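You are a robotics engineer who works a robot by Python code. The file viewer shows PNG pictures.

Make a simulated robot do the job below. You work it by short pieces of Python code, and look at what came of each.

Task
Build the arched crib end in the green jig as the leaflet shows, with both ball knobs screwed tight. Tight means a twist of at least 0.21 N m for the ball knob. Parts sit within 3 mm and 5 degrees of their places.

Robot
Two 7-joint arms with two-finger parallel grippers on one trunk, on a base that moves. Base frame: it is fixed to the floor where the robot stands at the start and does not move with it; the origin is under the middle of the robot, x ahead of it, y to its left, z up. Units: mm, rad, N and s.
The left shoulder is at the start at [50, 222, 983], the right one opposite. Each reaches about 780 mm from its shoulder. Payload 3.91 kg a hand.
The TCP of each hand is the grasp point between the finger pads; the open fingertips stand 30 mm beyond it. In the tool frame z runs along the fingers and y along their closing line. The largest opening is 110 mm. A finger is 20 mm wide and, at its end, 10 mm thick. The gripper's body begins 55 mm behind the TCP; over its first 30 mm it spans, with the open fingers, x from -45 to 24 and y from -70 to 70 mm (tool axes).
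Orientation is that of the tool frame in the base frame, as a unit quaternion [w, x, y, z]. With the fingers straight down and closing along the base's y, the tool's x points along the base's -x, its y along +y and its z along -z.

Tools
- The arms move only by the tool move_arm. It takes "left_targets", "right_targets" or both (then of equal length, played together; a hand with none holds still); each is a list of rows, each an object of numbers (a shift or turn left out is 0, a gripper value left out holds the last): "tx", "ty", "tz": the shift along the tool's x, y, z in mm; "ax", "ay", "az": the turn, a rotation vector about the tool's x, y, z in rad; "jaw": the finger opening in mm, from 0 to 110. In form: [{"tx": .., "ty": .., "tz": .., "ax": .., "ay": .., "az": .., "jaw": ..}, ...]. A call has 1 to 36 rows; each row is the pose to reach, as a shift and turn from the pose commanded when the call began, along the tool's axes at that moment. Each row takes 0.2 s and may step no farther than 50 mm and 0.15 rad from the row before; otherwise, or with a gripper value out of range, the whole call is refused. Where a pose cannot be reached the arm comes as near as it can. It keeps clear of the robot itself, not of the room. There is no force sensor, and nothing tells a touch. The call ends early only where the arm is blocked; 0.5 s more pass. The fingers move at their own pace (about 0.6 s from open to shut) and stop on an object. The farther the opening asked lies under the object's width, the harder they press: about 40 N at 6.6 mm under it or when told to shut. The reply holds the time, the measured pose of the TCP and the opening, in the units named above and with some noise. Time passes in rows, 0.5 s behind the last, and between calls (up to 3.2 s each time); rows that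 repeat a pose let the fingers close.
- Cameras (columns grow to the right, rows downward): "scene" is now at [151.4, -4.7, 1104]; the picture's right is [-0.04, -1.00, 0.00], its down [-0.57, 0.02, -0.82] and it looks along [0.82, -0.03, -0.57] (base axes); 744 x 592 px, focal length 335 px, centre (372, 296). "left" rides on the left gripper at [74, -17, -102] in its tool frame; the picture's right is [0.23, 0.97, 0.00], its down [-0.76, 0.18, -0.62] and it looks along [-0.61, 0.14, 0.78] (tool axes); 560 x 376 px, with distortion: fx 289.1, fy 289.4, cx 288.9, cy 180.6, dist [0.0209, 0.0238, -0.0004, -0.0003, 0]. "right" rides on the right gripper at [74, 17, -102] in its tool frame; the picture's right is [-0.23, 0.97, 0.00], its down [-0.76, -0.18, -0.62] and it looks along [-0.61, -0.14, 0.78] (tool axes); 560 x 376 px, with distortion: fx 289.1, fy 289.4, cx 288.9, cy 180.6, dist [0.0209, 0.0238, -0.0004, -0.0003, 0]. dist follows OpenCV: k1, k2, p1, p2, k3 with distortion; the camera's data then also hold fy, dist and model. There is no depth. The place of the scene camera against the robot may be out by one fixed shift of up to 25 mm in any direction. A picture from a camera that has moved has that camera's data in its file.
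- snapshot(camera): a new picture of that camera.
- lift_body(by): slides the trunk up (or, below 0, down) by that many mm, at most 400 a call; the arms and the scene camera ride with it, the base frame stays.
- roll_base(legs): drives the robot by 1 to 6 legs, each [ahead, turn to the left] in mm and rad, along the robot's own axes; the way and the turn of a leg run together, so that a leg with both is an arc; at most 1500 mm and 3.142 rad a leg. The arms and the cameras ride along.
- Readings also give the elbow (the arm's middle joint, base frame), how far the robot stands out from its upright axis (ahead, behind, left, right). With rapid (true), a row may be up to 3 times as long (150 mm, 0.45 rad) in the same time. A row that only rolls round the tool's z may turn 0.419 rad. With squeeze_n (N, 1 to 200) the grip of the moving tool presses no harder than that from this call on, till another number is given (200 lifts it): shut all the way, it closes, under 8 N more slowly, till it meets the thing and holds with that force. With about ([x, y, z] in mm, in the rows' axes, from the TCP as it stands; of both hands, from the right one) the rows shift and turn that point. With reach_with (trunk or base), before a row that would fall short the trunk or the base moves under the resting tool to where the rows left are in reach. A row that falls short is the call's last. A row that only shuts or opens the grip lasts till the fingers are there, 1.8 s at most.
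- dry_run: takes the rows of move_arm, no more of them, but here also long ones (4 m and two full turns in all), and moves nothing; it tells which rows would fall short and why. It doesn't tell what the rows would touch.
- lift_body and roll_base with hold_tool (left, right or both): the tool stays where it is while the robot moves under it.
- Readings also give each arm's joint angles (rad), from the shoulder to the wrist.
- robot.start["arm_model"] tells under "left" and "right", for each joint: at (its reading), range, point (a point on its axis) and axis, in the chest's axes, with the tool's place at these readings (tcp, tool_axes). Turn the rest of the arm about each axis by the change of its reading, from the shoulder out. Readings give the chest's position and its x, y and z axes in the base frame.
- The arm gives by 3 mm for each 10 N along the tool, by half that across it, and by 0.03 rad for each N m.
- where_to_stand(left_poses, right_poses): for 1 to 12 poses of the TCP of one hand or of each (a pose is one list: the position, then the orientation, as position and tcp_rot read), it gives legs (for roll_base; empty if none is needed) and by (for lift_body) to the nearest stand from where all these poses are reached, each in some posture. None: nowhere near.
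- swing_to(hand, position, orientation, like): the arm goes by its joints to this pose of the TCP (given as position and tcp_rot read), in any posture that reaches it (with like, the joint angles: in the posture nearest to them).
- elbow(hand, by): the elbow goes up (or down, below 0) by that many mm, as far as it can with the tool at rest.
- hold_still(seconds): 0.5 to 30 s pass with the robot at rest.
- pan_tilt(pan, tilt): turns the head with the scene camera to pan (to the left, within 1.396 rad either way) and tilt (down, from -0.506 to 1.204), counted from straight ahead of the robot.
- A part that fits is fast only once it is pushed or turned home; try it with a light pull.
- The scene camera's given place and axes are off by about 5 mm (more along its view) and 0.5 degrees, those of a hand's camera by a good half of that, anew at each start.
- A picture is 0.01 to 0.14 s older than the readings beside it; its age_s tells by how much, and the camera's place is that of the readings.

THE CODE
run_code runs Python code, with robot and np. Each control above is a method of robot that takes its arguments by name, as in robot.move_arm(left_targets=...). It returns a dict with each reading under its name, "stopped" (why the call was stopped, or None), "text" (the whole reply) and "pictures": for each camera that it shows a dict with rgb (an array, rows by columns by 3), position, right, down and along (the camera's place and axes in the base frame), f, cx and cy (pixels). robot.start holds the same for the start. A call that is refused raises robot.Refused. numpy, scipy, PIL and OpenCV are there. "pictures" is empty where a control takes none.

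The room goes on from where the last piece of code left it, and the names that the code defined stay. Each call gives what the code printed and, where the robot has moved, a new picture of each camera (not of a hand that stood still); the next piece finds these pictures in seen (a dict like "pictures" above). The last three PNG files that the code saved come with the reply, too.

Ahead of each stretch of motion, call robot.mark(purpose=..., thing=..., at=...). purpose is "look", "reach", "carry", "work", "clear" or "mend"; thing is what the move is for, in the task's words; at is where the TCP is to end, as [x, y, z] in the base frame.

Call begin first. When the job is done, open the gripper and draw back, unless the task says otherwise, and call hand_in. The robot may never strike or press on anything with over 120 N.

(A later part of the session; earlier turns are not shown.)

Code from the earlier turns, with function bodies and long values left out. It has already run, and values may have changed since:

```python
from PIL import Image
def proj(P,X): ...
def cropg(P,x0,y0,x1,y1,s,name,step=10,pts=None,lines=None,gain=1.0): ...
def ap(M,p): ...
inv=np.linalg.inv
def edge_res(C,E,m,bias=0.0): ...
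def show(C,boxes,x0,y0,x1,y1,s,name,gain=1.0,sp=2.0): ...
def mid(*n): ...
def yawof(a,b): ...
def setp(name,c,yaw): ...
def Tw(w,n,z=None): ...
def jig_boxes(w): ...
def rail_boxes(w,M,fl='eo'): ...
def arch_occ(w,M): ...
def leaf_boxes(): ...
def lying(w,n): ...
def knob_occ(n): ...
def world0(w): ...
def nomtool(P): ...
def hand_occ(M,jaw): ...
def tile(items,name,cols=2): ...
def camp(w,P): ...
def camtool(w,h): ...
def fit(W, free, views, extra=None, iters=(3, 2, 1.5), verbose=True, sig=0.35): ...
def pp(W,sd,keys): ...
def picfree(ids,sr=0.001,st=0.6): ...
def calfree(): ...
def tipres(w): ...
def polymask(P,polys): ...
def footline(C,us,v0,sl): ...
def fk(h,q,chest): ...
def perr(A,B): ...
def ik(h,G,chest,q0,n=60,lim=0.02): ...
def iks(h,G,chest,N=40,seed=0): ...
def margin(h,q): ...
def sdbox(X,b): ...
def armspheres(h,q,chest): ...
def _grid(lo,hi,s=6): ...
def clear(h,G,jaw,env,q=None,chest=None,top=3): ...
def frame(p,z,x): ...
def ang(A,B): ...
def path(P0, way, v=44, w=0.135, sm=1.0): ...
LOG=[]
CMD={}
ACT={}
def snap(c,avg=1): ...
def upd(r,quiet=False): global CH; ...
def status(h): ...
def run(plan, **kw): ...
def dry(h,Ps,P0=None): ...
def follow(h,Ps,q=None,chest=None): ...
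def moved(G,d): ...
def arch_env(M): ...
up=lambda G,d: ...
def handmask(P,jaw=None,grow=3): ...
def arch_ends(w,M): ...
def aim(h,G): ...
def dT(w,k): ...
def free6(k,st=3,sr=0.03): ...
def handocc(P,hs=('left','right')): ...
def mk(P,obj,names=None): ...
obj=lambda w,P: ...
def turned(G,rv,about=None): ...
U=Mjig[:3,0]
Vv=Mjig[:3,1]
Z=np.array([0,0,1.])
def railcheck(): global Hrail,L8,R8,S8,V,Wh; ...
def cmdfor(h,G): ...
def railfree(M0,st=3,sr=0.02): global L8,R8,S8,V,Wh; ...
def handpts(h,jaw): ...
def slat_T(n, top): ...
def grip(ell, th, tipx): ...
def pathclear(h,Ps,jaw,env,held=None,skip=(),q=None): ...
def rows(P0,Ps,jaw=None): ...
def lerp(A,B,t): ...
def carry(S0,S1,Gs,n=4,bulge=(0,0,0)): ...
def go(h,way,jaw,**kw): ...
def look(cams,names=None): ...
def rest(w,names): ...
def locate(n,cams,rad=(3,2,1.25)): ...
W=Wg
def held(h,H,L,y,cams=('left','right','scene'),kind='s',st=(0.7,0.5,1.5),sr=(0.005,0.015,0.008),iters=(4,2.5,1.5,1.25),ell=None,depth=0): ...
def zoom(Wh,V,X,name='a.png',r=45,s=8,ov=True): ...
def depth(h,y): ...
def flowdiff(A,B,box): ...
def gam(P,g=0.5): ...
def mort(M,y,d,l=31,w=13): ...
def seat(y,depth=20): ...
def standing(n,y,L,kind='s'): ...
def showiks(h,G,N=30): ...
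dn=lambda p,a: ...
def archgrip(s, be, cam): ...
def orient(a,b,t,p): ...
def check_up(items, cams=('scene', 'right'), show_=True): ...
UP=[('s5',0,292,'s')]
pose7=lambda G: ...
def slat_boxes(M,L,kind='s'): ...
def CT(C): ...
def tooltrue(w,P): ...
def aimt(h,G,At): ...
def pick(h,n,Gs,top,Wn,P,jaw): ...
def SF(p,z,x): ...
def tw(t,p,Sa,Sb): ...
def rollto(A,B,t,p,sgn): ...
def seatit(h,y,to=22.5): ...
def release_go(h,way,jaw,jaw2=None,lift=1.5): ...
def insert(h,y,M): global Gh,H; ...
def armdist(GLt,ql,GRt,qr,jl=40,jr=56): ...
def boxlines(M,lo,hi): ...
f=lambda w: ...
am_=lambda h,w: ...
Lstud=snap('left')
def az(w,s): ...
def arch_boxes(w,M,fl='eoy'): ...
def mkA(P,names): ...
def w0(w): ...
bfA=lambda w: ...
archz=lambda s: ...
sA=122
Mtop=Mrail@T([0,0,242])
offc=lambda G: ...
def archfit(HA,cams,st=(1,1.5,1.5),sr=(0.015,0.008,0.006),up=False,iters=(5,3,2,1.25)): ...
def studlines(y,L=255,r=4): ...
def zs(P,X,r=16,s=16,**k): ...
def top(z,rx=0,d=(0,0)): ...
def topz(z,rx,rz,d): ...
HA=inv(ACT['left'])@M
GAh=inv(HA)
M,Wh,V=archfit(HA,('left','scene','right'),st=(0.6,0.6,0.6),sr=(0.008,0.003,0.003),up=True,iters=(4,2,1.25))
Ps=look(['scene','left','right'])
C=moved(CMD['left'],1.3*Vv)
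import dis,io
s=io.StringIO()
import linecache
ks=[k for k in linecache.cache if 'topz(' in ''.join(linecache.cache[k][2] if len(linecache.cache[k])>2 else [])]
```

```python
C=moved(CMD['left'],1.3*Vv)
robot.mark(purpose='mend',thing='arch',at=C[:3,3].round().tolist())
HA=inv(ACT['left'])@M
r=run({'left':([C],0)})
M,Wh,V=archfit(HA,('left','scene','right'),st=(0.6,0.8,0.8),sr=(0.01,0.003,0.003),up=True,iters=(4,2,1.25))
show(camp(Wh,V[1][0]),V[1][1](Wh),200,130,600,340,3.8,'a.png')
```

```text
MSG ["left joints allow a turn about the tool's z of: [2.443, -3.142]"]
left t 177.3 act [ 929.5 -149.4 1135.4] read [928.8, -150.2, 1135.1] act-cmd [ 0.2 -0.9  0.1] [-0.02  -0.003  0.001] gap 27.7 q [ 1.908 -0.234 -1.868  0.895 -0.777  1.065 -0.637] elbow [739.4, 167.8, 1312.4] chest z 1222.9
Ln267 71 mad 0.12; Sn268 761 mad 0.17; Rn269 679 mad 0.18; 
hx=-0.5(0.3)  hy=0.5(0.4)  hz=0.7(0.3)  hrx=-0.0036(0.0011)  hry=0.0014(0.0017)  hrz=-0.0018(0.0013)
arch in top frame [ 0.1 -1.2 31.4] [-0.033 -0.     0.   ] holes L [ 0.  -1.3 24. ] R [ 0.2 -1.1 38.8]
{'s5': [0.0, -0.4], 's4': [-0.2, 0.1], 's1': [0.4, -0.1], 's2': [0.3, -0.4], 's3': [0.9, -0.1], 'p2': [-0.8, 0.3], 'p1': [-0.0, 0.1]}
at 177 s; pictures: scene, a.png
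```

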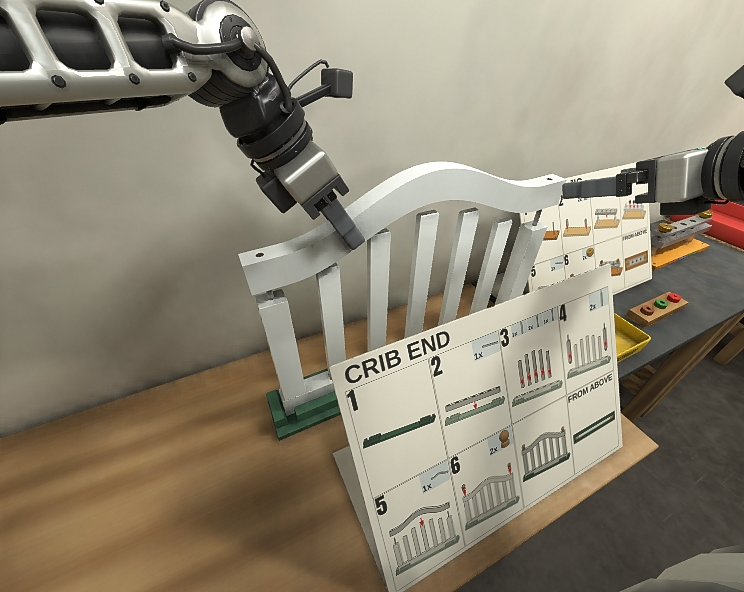

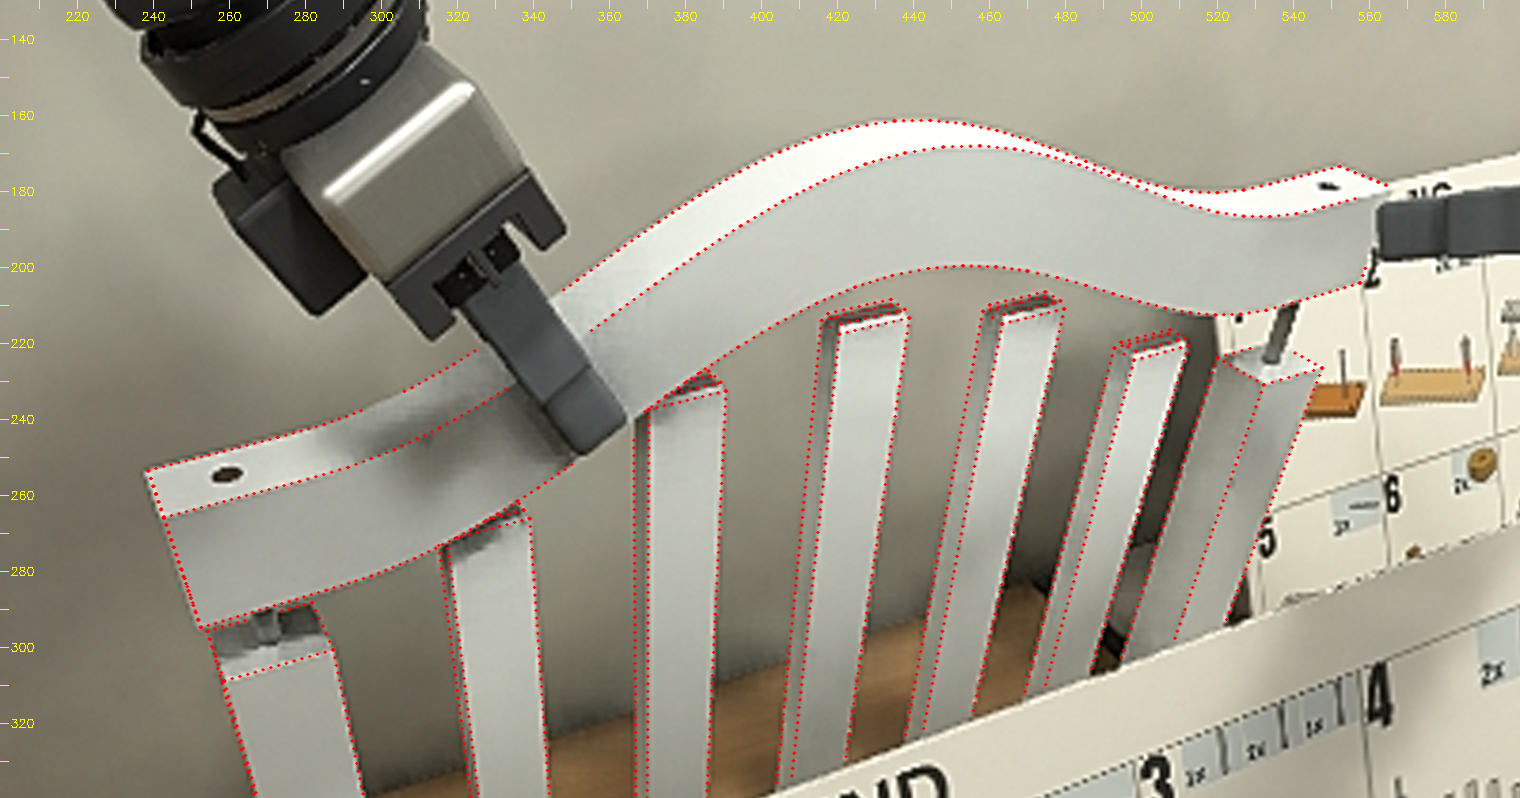

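```python
print(UP)
P=V[2][0];Pc=camp(Wh,P)
q=proj(Pc,[ap(Mtop,[0,-228.2,25])])[0];print(q)
cropg(P,int(q[0])-50,int(q[1])-55,int(q[0])+50,int(q[1])+35,10,'a.png')
P=V[1][0];Pc=camp(Wh,P)
q=proj(Pc,[ap(Mtop,[0,-228.2,25])])[0];print(q)
cropg(P,int(q[0])-35,int(q[1])-45,int(q[0])+35,int(q[1])+25,12,'b.png')
Pc=camp(W,Lstud);print(Lstud['position'],Lstud['id'])
Image.fromarray(Lstud['rgb']).resize((1120,752),Image.BICUBIC).save('c.png')
```

```text
[('s5', 0, 292, 's'), ('s4', -150, 248, 's'), ('s1', -75, 280, 's'), ('s2', 75, 280, 's'), ('s3', 150, 248, 's'), ('p2', -228.2, 200, 'p'), ('p1', 228.2, 200, 'p')]
[293.659 120.269]
[538.043 211.418]
[774.2 543.3 851.7] Ln212
at 177 s; pictures: a.png, b.png, c.png
```

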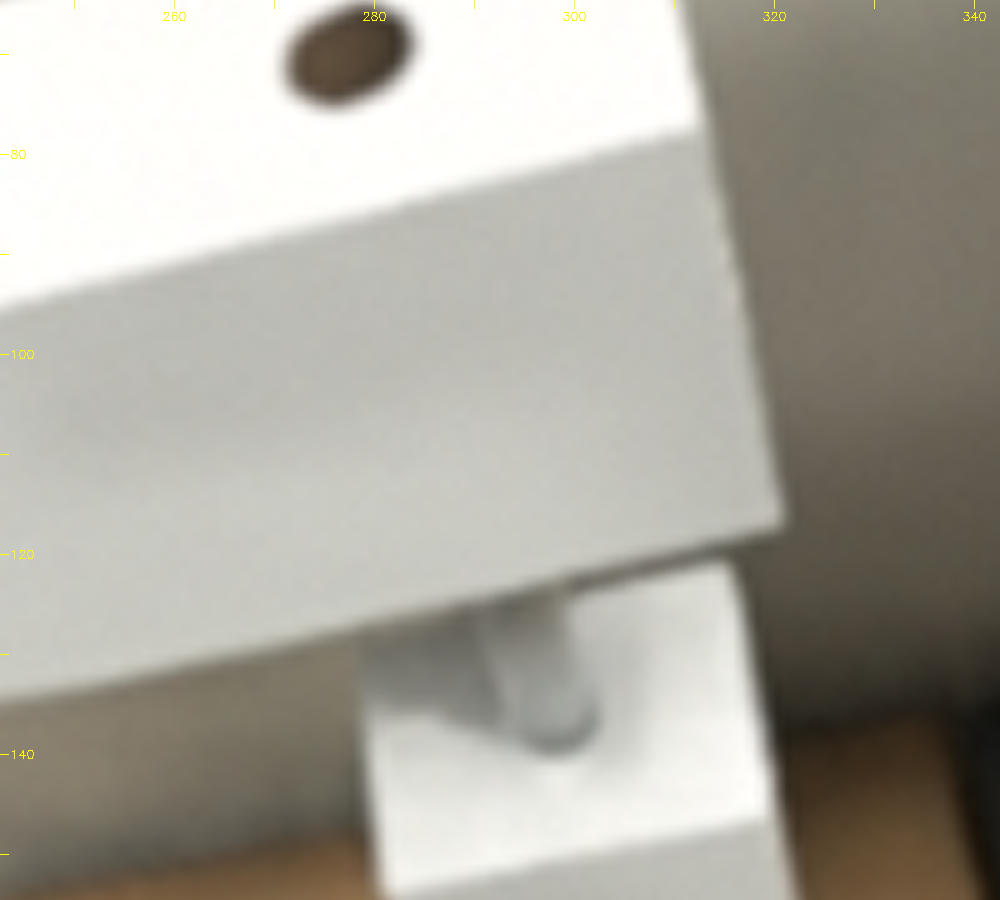

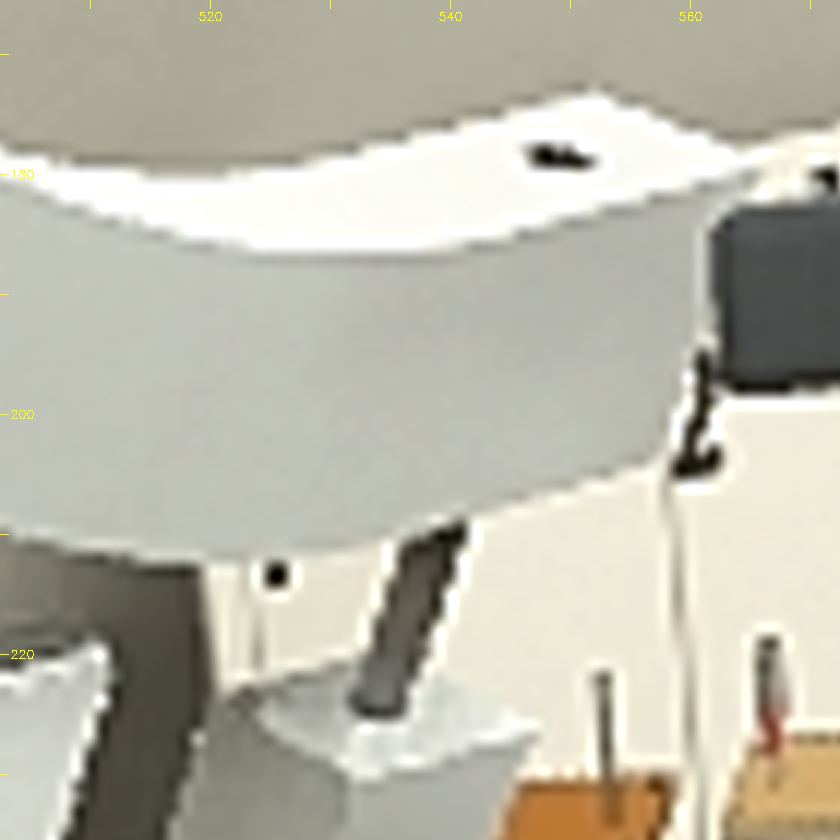

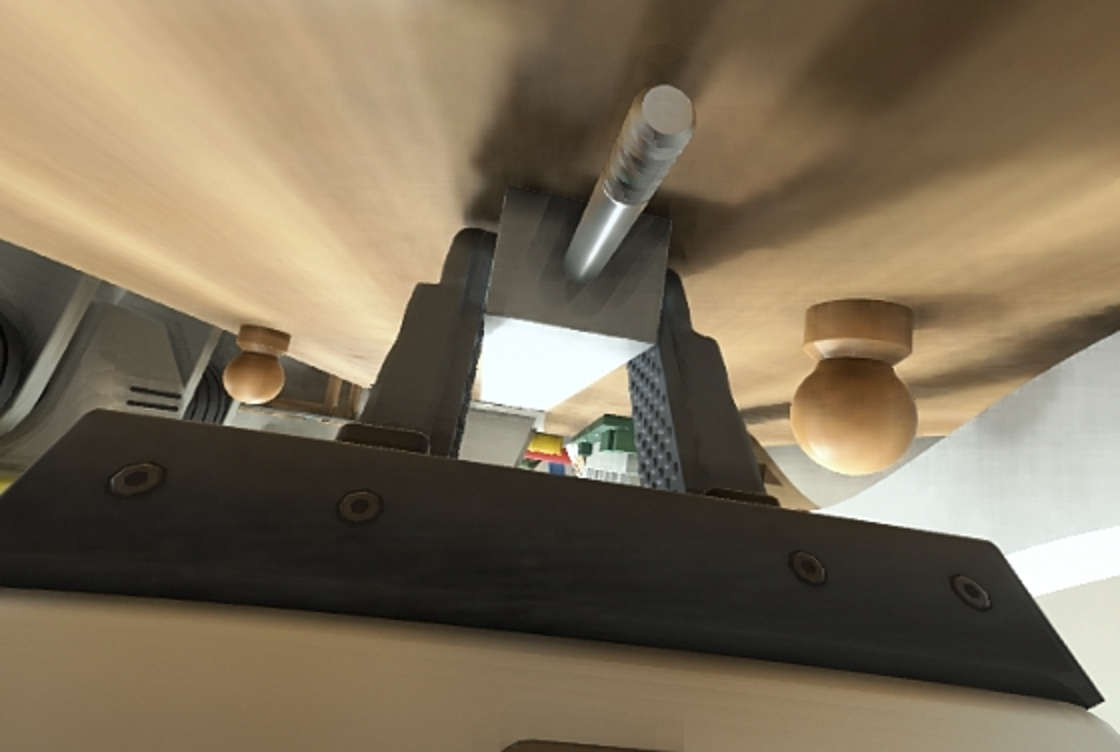

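```python
C0=CMD['left'].copy()
C1=turned(moved(C0,1.8*Vv),-0.008*Z);C2=turned(moved(C0,1.2*Vv),-0.002*Z)
robot.mark(purpose='mend',thing='arch',at=C2[:3,3].round().tolist())
HA=inv(ACT['left'])@M
r=run({'left':([C1,C1,C2],0)})
M,Wh,V=archfit(HA,('left','scene','right'),st=(0.6,0.8,0.8),sr=(0.012,0.003,0.003),up=True,iters=(5,3,2,1.25))
show(camp(Wh,V[1][0]),V[1][1](Wh),200,130,600,340,3.8,'a.png')
```

```text
MSG ["left joints allow a turn about the tool's z of: [2.443, -3.142]"]
left t 178.0 act [ 928.8 -146.3 1134.5] read [926.3, -148.0, 1134.6] act-cmd [-0.4  1.  -0.8] [ 0.007  0.005 -0.007] gap 27.6 q [ 1.908 -0.246 -1.871  0.871 -0.777  1.1   -0.646] elbow [737.8, 164.4, 1311.1] chest z 1222.9
Ln272 99 mad 0.11; Sn273 771 mad 0.18; Rn274 644 mad 0.16; 
hx=0.3(0.3)  hy=-1.3(0.4)  hz=-0.3(0.3)  hrx=-0.0008(0.0012)  hry=0.0003(0.0017)  hrz=0.0020(0.0013)
arch in top frame [-1.5  2.2 26.8] [-0.006  0.006 -0.008] holes L [ 0.4  2.2 25.4] R [-3.4  2.2 28.2]
{'s5': [0.0, -0.3], 's4': [0.0, 0.1], 's1': [0.4, -0.0], 's2': [0.2, -0.2], 's3': [0.7, 0.0], 'p2': [-2.5, 1.8], 'p1': [-0.4, 2.2]}
at 178 s; pictures: scene, a.png
```

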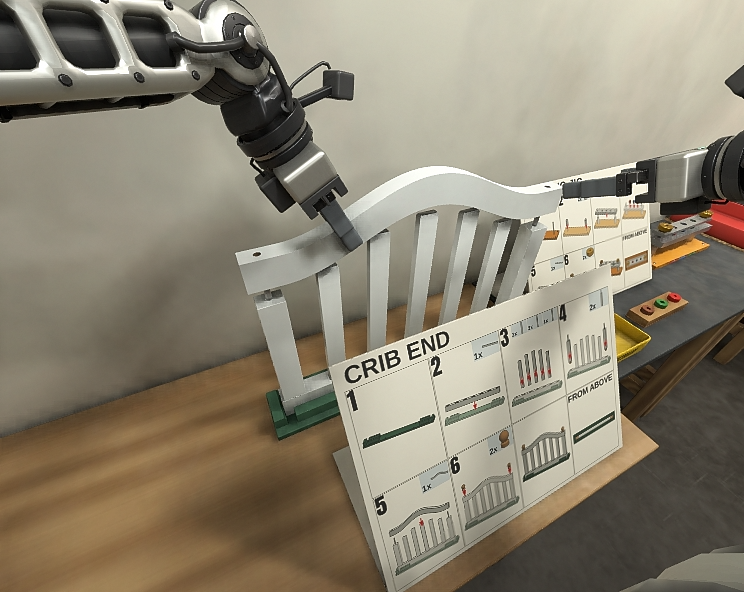

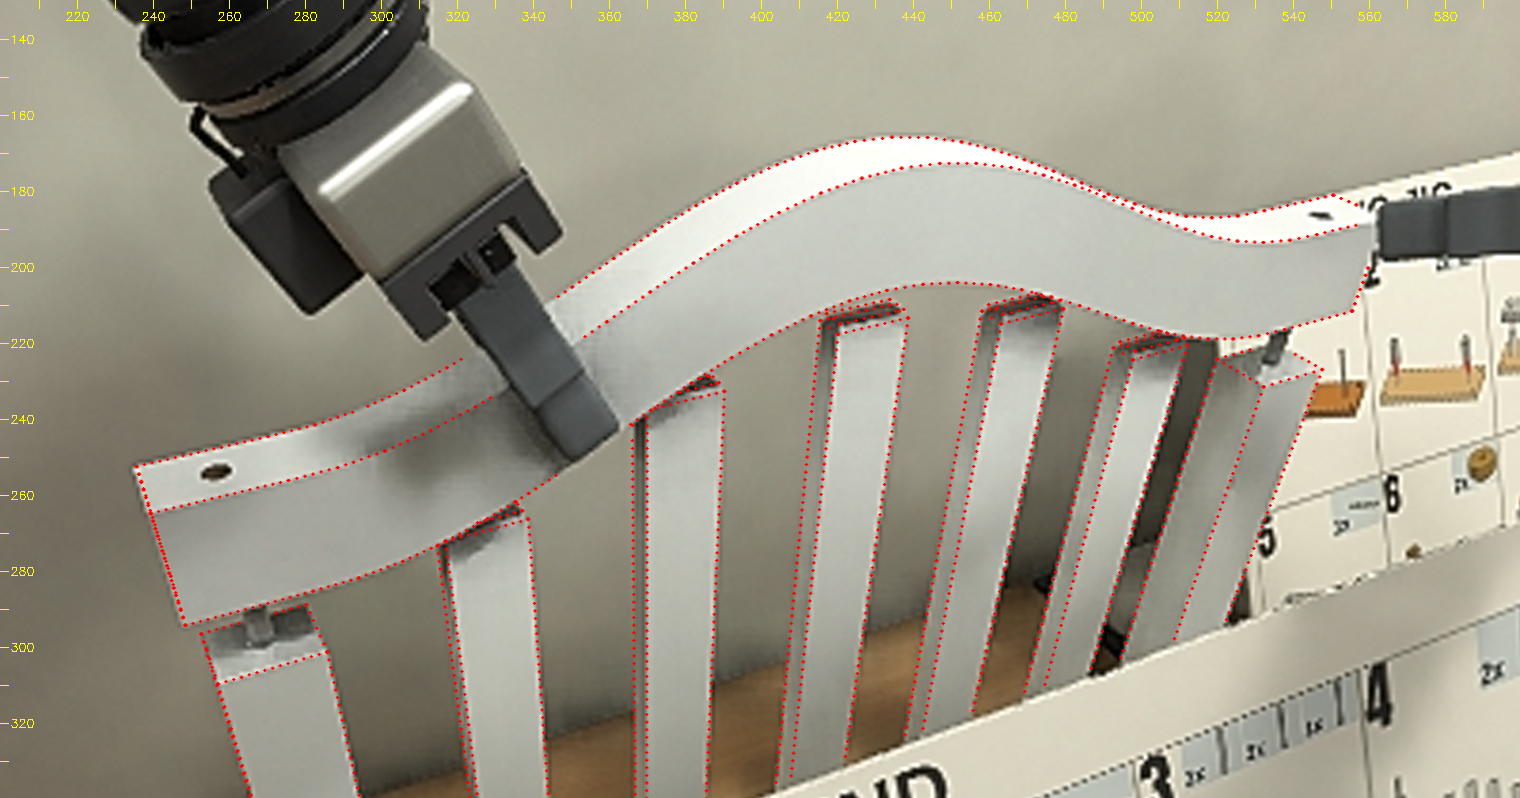

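```python
HA=inv(ACT['left'])@M;GAh=inv(HA)
G=topz(26,-0.002,-0.001,(0.0,0.2))
robot.mark(purpose='carry',thing='arch',at=G[:3,3].round().tolist())
go('left',[(G,3)],0,sm=0.3)
M,Wh,V=archfit(HA,('left','scene','right'),st=(0.6,0.8,0.8),sr=(0.008,0.003,0.003),up=True,iters=(4,2,1.25))
```

```text
MSG ["left joints allow a turn about the tool's z of: [2.443, -3.142]"]
left t 178.8 act [ 929.6 -150.3 1136.5] read [929.4, -149.0, 1134.6] act-cmd [ 0.1 -0.8  1.4] [ 0.002  0.007 -0.006] gap 27.6 q [ 1.909 -0.255 -1.873  0.864 -0.78   1.096 -0.637] elbow [736.6, 159.7, 1311.6] chest z 1222.9
Ln277 71 mad 0.13; Sn278 776 mad 0.20; Rn279 661 mad 0.23; 
hx=-0.1(0.3)  hy=1.1(0.4)  hz=-0.9(0.3)  hrx=0.0008(0.0012)  hry=-0.0031(0.0020)  hrz=-0.0007(0.0013)
arch in top frame [ 0.3 -0.7 27.8] [-0.006 -0.001 -0.001] holes L [ 0.4 -0.7 26.4] R [ 0.1 -0.7 29.2]
{'s5': [0.1, -0.5], 's4': [0.0, 0.1], 's1': [0.5, -0.1], 's2': [0.3, -0.2], 's3': [0.9, -0.1], 'p2': [-0.2, 0.2], 'p1': [-0.1, 0.6]}
at 179 s; pictures: scene
```

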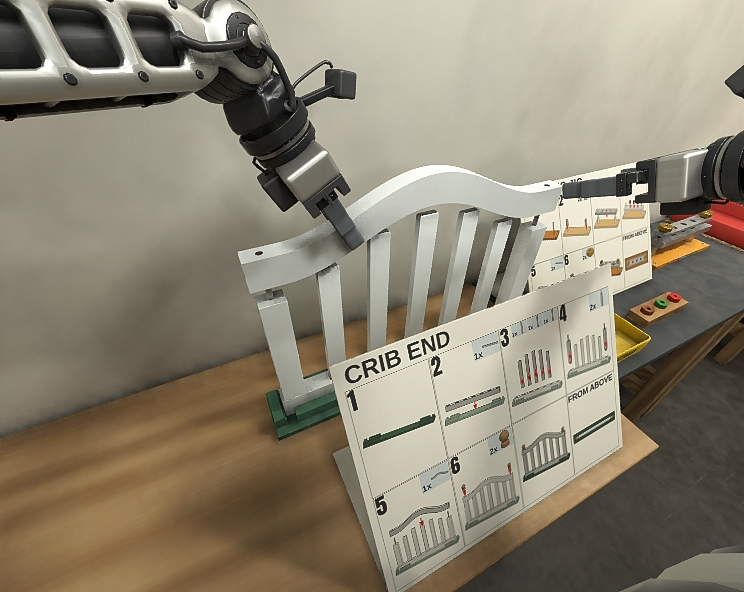

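```python
HA=inv(ACT['left'])@M;GAh=inv(HA)
C0=CMD['left'].copy()
C1=turned(moved(C0,0.5*Vv+0.1*U-11.5*Z),0.003*U)
robot.mark(purpose='carry',thing='arch',at=C1[:3,3].round().tolist())
Ps_=[lerp(C0,C1,t) for t in (0.25,0.45,0.65,0.85,1)]
r=run({'left':(Ps_,0)})
M,Wh,V=archfit(HA,('left','scene','right'),st=(0.6,0.8,0.8),sr=(0.008,0.003,0.003),up=True,iters=(4,2,1.25))
show(camp(Wh,V[1][0]),V[1][1](Wh),200,130,600,340,3.8,'a.png')
```

```text
MSG ["left joints allow a turn about the tool's z of: [2.443, -3.142]"]
left t 180.1 act [ 930.7 -147.9 1124.9] read [928.9, -148.8, 1124.7] act-cmd [1.2 1.1 1.3] [-0.027 -0.002  0.   ] gap 27.6 q [ 1.89  -0.229 -1.878  0.911 -0.791  1.038 -0.632] elbow [742.8, 168.5, 1309.9] chest z 1223.0
Ln282 73 mad 0.13; Sn283 763 mad 0.17; Rn284 663 mad 0.18; 
hx=-0.7(0.3)  hy=-0.6(0.4)  hz=0.4(0.3)  hrx=-0.0005(0.0012)  hry=0.0014(0.0018)  hrz=-0.0011(0.0012)
arch in top frame [ 1.9 -0.6 20.1] [-0.033 -0.006  0.005] holes L [ 0.8 -0.7 12.6] R [ 3.  -0.4 27.5]
{'s5': [0.1, -0.5], 's4': [-0.1, 0.2], 's1': [0.3, 0.3], 's2': [1.5, -0.3], 's3': [1.4, -0.0], 'p2': [2.0, 0.6], 'p1': [0.6, 0.5]}
at 180 s; pictures: scene, left, a.png
```

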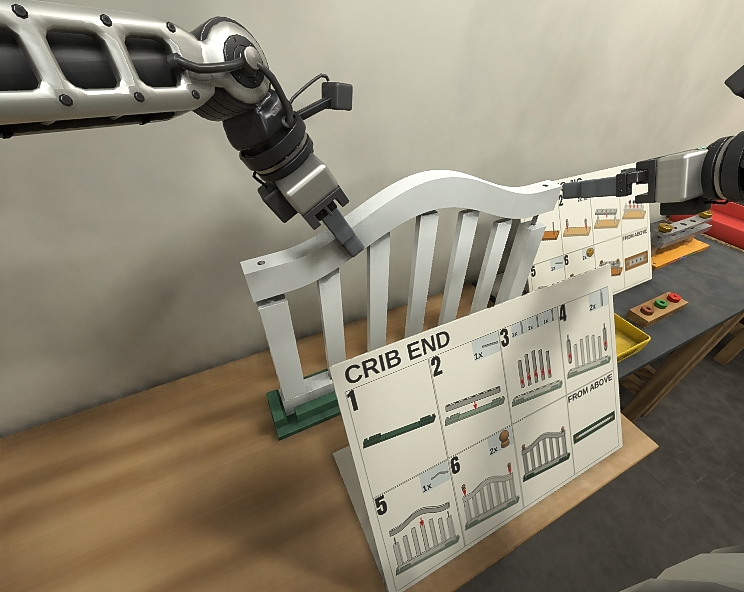

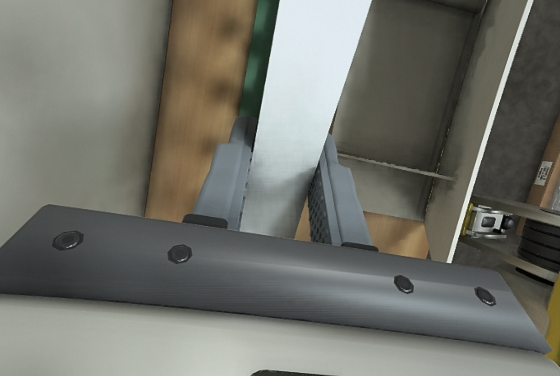

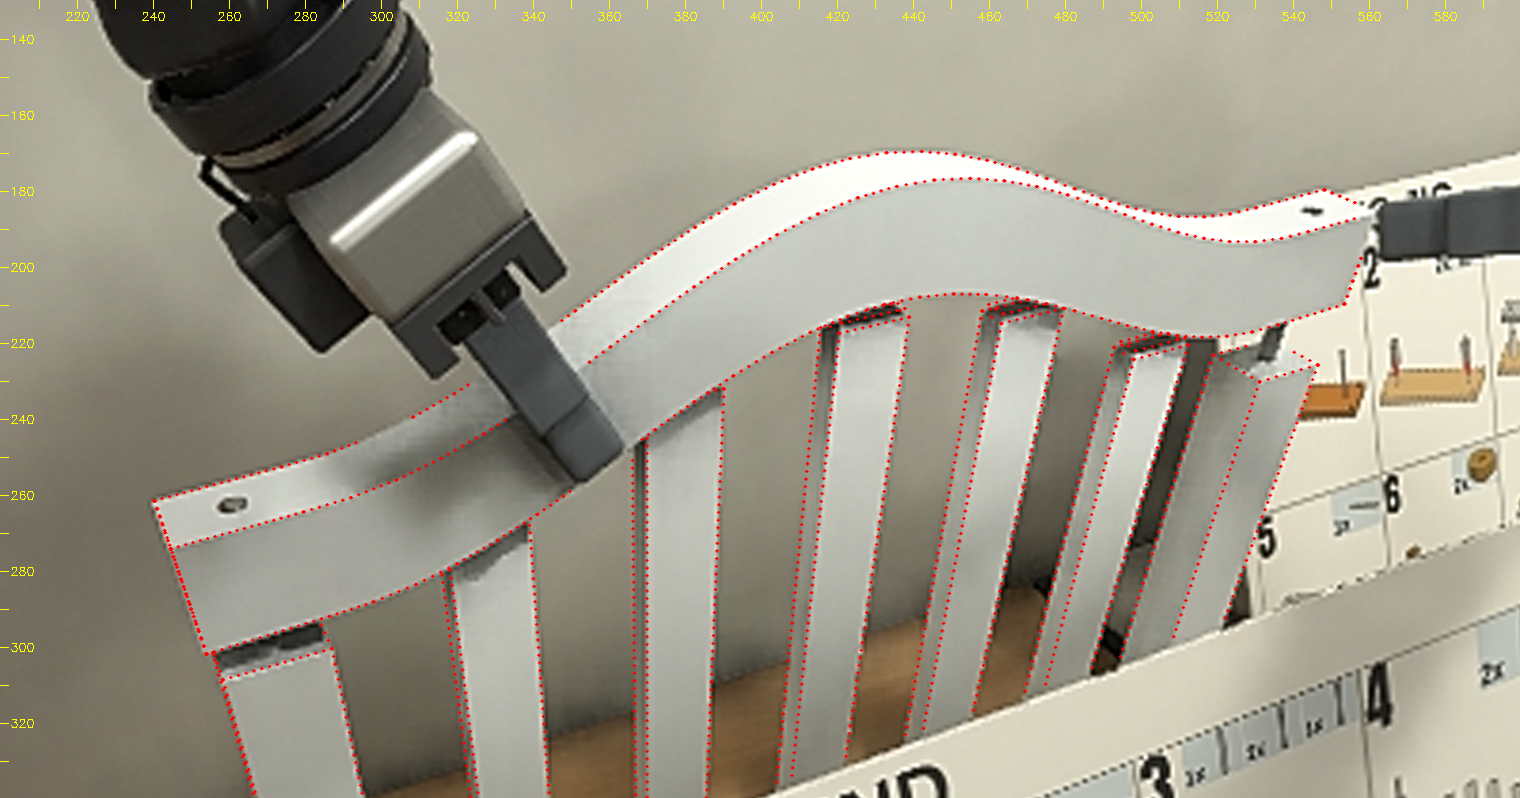

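```python
HA=inv(ACT['left'])@M;GAh=inv(HA)
C0=CMD['left'].copy()
C1=turned(moved(C0,-0.9*Vv-0.6*U),-0.007*Z)
robot.mark(purpose='carry',thing='arch',at=C1[:3,3].round().tolist())
Ps_=[lerp(C0,C1,t) for t in (0.5,1)]
r=run({'left':(Ps_,0)})
M,Wh,V=archfit(HA,('left','scene','right'),st=(0.6,0.8,0.8),sr=(0.008,0.003,0.003),up=True,iters=(4,2,1.25))
show(camp(Wh,V[1][0]),V[1][1](Wh),200,130,600,340,3.8,'a.png')
```

```text
MSG ["left joints allow a turn about the tool's z of: [2.443, -3.142]"]
left t 180.9 act [ 929.8 -148.5 1125.2] read [927.5, -151.5, 1125.3] act-cmd [0.8 1.5 1.6] [-0.026 -0.003 -0.003] gap 27.6 q [ 1.888 -0.232 -1.876  0.908 -0.792  1.042 -0.639] elbow [743.4, 168.7, 1306.6] chest z 1222.9
Ln287 71 mad 0.11; Sn288 758 mad 0.18; Rn289 670 mad 0.16; 
hx=-0.1(0.3)  hy=-0.4(0.4)  hz=-0.3(0.3)  hrx=-0.0008(0.0012)  hry=0.0014(0.0017)  hrz=0.0010(0.0012)
arch in top frame [-0.2 -1.5 20.1] [-0.033 -0.005 -0.004] holes L [ 0.7 -1.6 12.5] R [-1.1 -1.3 27.7]
{'s5': [0.1, -0.3], 's4': [-0.2, 0.3], 's1': [-2.6, -0.2], 's2': [0.5, -0.2], 's3': [1.3, -0.8], 'p2': [-0.7, -0.4], 'p1': [1.0, -0.4]}
at 181 s; pictures: scene, a.png
```

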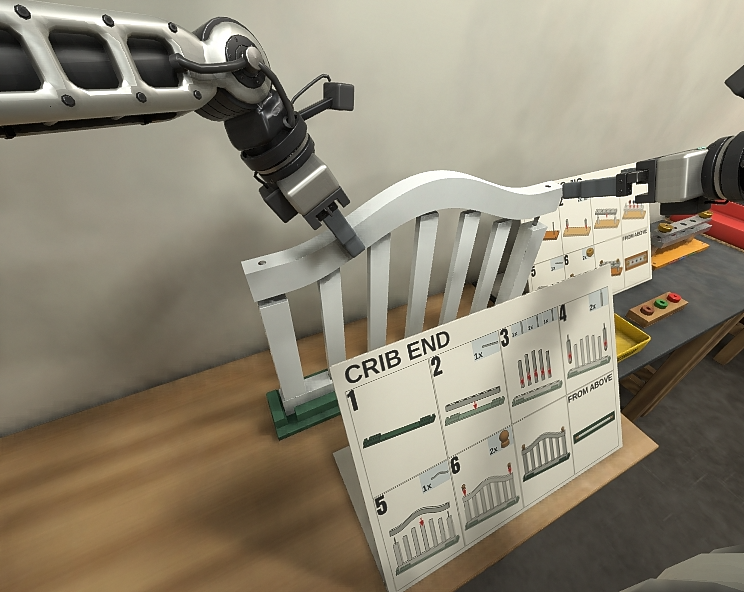

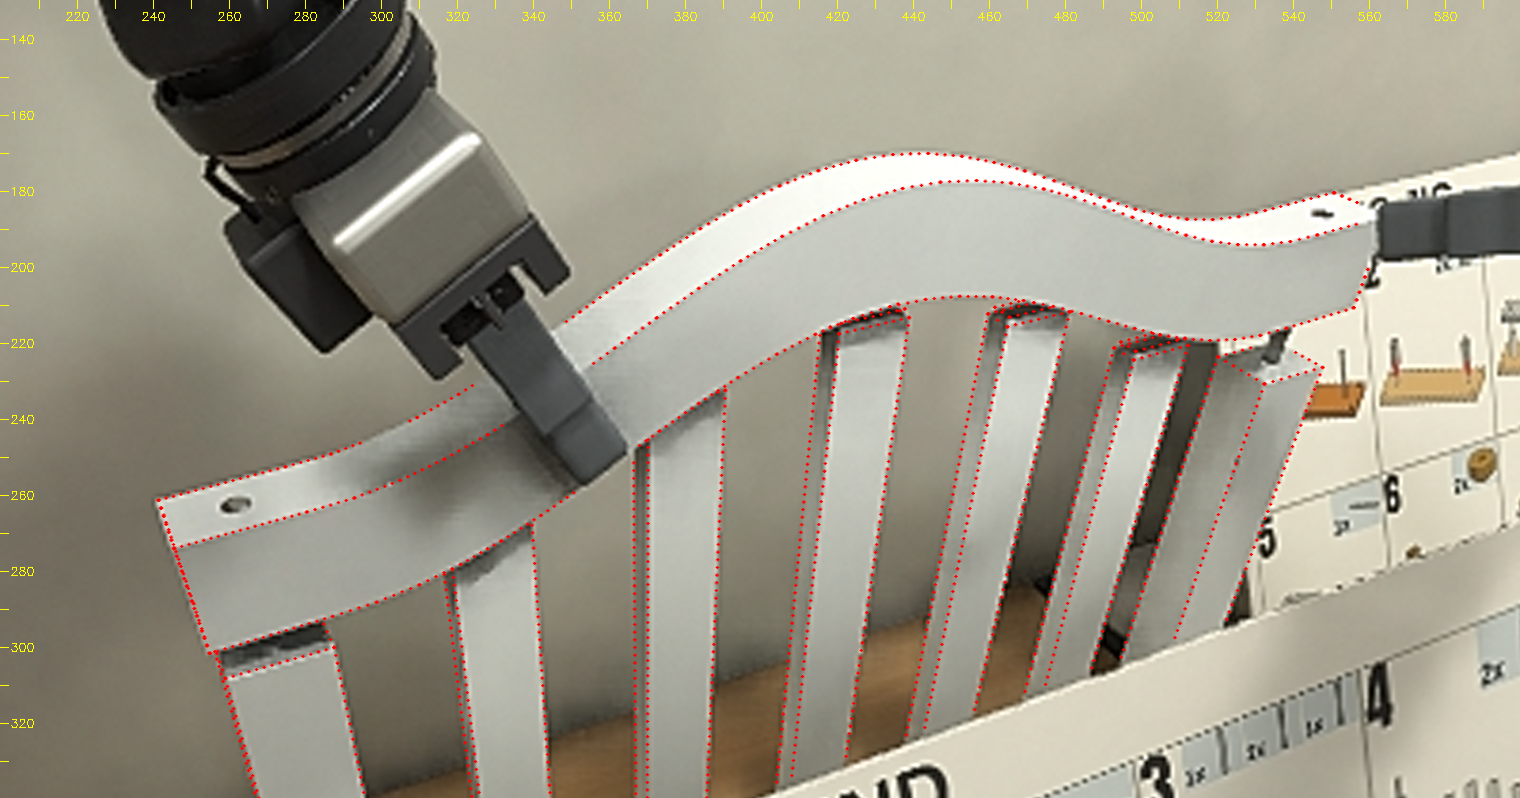

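```python
HA=inv(ACT['left'])@M;GAh=inv(HA)
C0=CMD['left'].copy()
C1=turned(moved(C0,4.0*Z+0.3*U+0.3*Vv),-0.02*U)
robot.mark(purpose='mend',thing='arch',at=C1[:3,3].round().tolist())
Ps_=[lerp(C0,C1,t) for t in (0.55,1)]
r=run({'left':(Ps_,0)})
M,Wh,V=archfit(HA,('left','scene','right'),st=(0.6,0.8,0.8),sr=(0.008,0.003,0.003),up=True,iters=(4,2,1.25))
def pockets(M,Wh):
    D=inv(Mtop)@M
    for n,y,L,k in UP:
        if k!='s': continue
        zt=L-20+42-242
        t=ap(dT(Wh,n+'u'),[0,0,L])[:2]
        p=ap(D,[0,y,{0:60,75:46,150:18}[abs(y)]])
        print(n,y,'pocket-slat',(p[:2]-[0,y]-t).round(1),'arch z there',round(ap(D,[0,y,0])[2],1))
pockets(M,Wh)
```

```text
MSG ["left joints allow a turn about the tool's z of: [2.443, -3.142]"]
left t 181.6 act [ 929.1 -148.2 1127.7] read [929.1, -149.9, 1126.8] act-cmd [-0.2  1.5  0.2] [ 0.002 -0.002 -0.003] gap 27.6 q [ 1.897 -0.232 -1.876  0.909 -0.794  1.051 -0.635] elbow [741.0, 170.3, 1307.7] chest z 1222.9
Ln292 72 mad 0.13; Sn293 757 mad 0.18; Rn294 637 mad 0.16; 
hx=0.5(0.3)  hy=0.2(0.4)  hz=0.3(0.3)  hrx=0.0004(0.0012)  hry=0.0002(0.0017)  hrz=0.0007(0.0013)
arch in top frame [-0.3 -0.5 22.2] [-0.025 -0.007 -0.004] holes L [ 0.6 -0.6 16.4] R [-1.1 -0.4 27.9]
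{'s5': [0.1, -0.5], 's4': [-0.1, 0.1], 's1': [0.4, 1.0], 's2': [0.3, -0.3], 's3': [0.9, -0.0], 'p2': [-0.8, 0.5], 'p1': [1.1, 0.4]}
s5 0 pocket-slat [-0.7  1.5] arch z there 22.2
s4 -150 pocket-slat [-0.8 -0.2] arch z there 25.9
s1 -75 pocket-slat [-1.3 -0.3] arch z there 24.0
s2 75 pocket-slat [-0.6  1. ] arch z there 20.3
s3 150 pocket-slat [-0.7 -0.1] arch z there 18.4
at 182 s; pictures: scene, left
```

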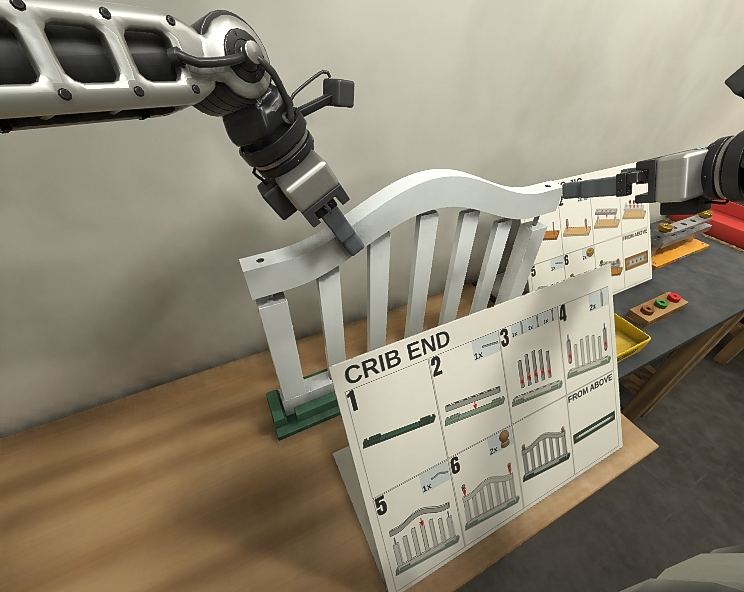

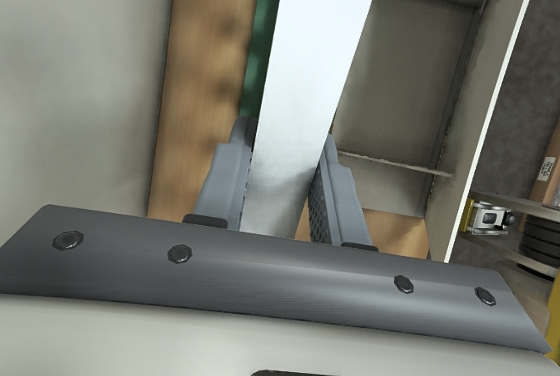

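```python
HA=inv(ACT['left'])@M;GAh=inv(HA)
C0=CMD['left'].copy()
C1=turned(moved(C0,-3.0*Z+0.3*U-0.3*Vv),0.022*U+0.001*Z)
robot.mark(purpose='carry',thing='arch',at=C1[:3,3].round().tolist())
Ps_=[lerp(C0,C1,t) for t in (0.3,0.65,1)]
r=run({'left':(Ps_,0)})
M,Wh,V=archfit(HA,('left','scene','right'),st=(0.6,0.8,0.8),sr=(0.008,0.003,0.003),up=True,iters=(4,2,1.25))
pockets(M,Wh)
```

```text
MSG ["left joints allow a turn about the tool's z of: [2.443, -2.967]"]
left t 182.8 act [ 929.8 -148.9 1124.7] read [927.6, -149.7, 1124.1] act-cmd [0.1 1.  0.1] [-0.007 -0.002 -0.002] gap 27.6 q [ 1.894 -0.244 -1.88   0.894 -0.796  1.063 -0.635] elbow [741.9, 164.0, 1310.1] chest z 1222.9
Ln297 74 mad 0.14; Sn298 745 mad 0.18; Rn299 635 mad 0.22; 
hx=-0.3(0.3)  hy=0.4(0.4)  hz=0.6(0.3)  hrx=-0.0008(0.0012)  hry=-0.0008(0.0018)  hrz=-0.0021(0.0012)
arch in top frame [ 0.  -0.1 17.8] [-0.013 -0.007 -0.004] holes L [ 0.9 -0.1 14.9] R [-0.8 -0.1 20.6]
{'s5': [0.3, -0.5], 's4': [-0.0, 0.1], 's1': [0.4, 0.1], 's2': [0.5, -0.3], 's3': [1.0, 0.1], 'p2': [-0.7, 0.4], 'p1': [1.0, 0.5]}
s5 0 pocket-slat [-0.6  1.2] arch z there 17.8
s4 -150 pocket-slat [-0.6  0. ] arch z there 19.7
s1 -75 pocket-slat [-0.9  0.4] arch z there 18.7
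s2 75 pocket-slat [-0.5  0.8] arch z there 16.8
s3 150 pocket-slat [-0.5  0. ] arch z there 15.9
at 183 s; pictures: scene
```

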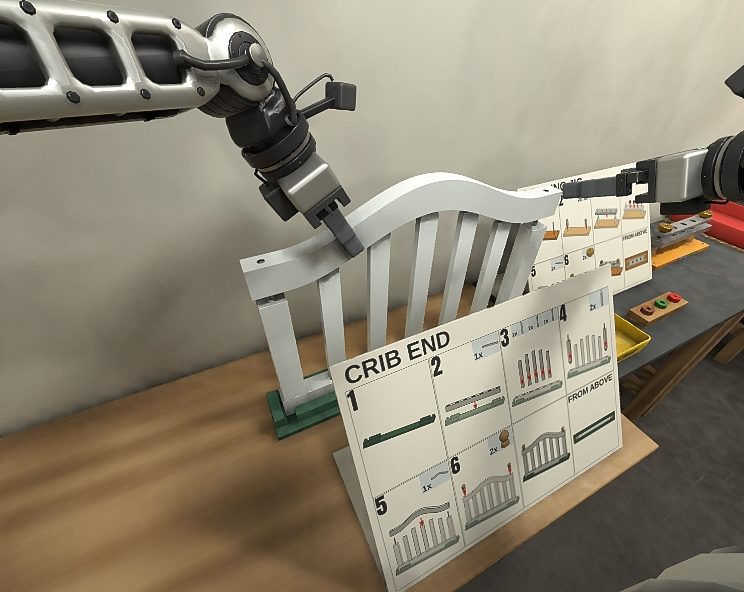

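```python
HA=inv(ACT['left'])@M;GAh=inv(HA)
C0=CMD['left'].copy()
C1=turned(moved(C0,-11.0*Z+0.0*U-0.4*Vv),0.006*U)
robot.mark(purpose='carry',thing='arch',at=C1[:3,3].round().tolist())
Ps_=[lerp(C0,C1,t) for t in (0.3,0.55,0.8,1)]
r=run({'left':(Ps_,0)})
M,Wh,V=archfit(HA,('left','scene','right'),st=(0.6,0.8,0.8),sr=(0.008,0.003,0.003),up=True,iters=(4,2,1.25))
pockets(M,Wh)
```

```text
MSG ["left joints allow a turn about the tool's z of: [2.443, -2.967]"]
left t 183.8 act [ 930.  -148.9 1113.9] read [928.5, -149.3, 1113.9] act-cmd [0.4 1.4 0.3] [-0.002 -0.    -0.004] gap 27.6 q [ 1.876 -0.253 -1.894  0.888 -0.806  1.054 -0.635] elbow [739.5, 162.8, 1301.7] chest z 1222.9
Ln302 70 mad 0.12; Sn303 696 mad 0.18; Rn304 561 mad 0.17; 
hx=0.0(0.3)  hy=-0.2(0.4)  hz=-0.7(0.3)  hrx=0.0002(0.0013)  hry=0.0002(0.0019)  hrz=0.0016(0.0013)
arch in top frame [0.1 0.3 4.8] [-0.001 -0.005 -0.004] holes L [1.1 0.3 4.6] R [-0.9  0.3  4.9]
{'s5': [0.4, -0.1], 's4': [-0.1, 0.2], 's1': [0.4, -0.1], 's2': [0.7, 0.3], 's3': [1.2, 0.6], 'p2': [-0.5, 0.5], 'p1': [1.0, 0.5]}
s5 0 pocket-slat [-0.5  0.5] arch z there 4.8
s4 -150 pocket-slat [-0.5  0.1] arch z there 4.9
s1 -75 pocket-slat [-0.8  0.4] arch z there 4.8
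s2 75 pocket-slat [-0.5  0.1] arch z there 4.7
s3 150 pocket-slat [-0.6 -0.3] arch z there 4.7
at 184 s; pictures: scene, left
```

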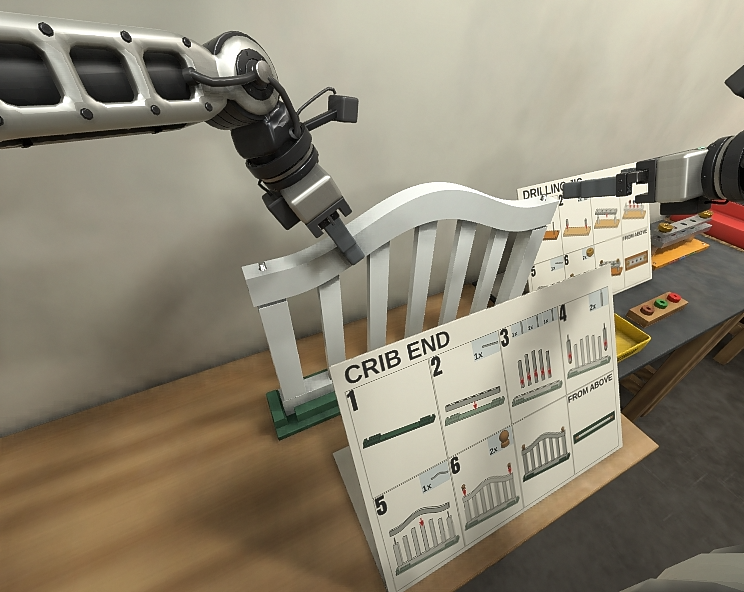

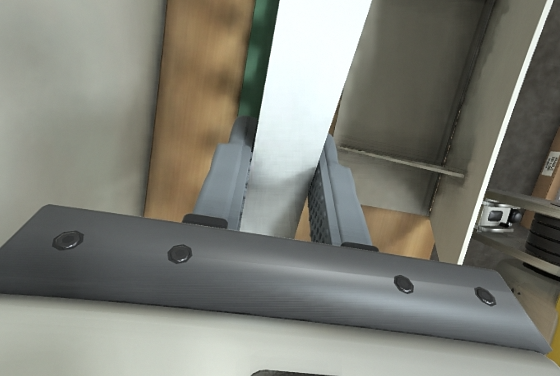

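```python
HA=inv(ACT['left'])@M;GAh=inv(HA)
C0=CMD['left'].copy()
C1=turned(moved(C0,-10.0*Z-0.3*U-0.3*Vv),0.002*U+0.002*Z)
robot.mark(purpose='work',thing='arch',at=moved(C0,-5*Z)[:3,3].round().tolist())
Ps_=[lerp(C0,C1,t) for t in (0.4,0.7,1)]
r=run({'left':(Ps_,0)})
M,Wh,V=archfit(HA,('left','scene','right'),st=(0.6,0.8,0.8),sr=(0.008,0.003,0.003),up=True,iters=(4,2,1.25))
show(camp(Wh,V[1][0]),V[1][1](Wh),200,150,600,360,3.8,'a.png')
cropg(V[2][0],150,40,400,220,5,'b.png')
```

```text
MSG ["left joints allow a turn about the tool's z of: [2.443, -2.967]"]
left t 184.6 act [ 929.1 -149.8 1108.9] read [928.2, -151.0, 1109.0] act-cmd [-0.3  0.8  5.3] [-0.008 -0.002 -0.005] gap 27.7 q [ 1.866 -0.253 -1.895  0.892 -0.81   1.042 -0.637] elbow [742.6, 161.7, 1299.9] chest z 1222.9
Ln307 72 mad 0.16; Sn308 657 mad 0.18; Rn309 561 mad 0.21; 
hx=0.3(0.3)  hy=0.2(0.4)  hz=0.6(0.3)  hrx=0.0041(0.0013)  hry=-0.0012(0.0020)  hrz=0.0004(0.0013)
arch in top frame [-0.2 -0.4  0.4] [-0.001 -0.007 -0.003] holes L [ 0.4 -0.4  0.2] R [-0.9 -0.4  0.5]
{'s5': [0.0, -0.5], 's4': [-0.3, -0.0], 's1': [0.2, -0.3], 's2': [0.3, -0.2], 's3': [0.6, 0.1], 'p2': [-0.7, 0.4], 'p1': [0.2, 0.4]}
at 185 s; pictures: scene, left, a.png, b.png
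```

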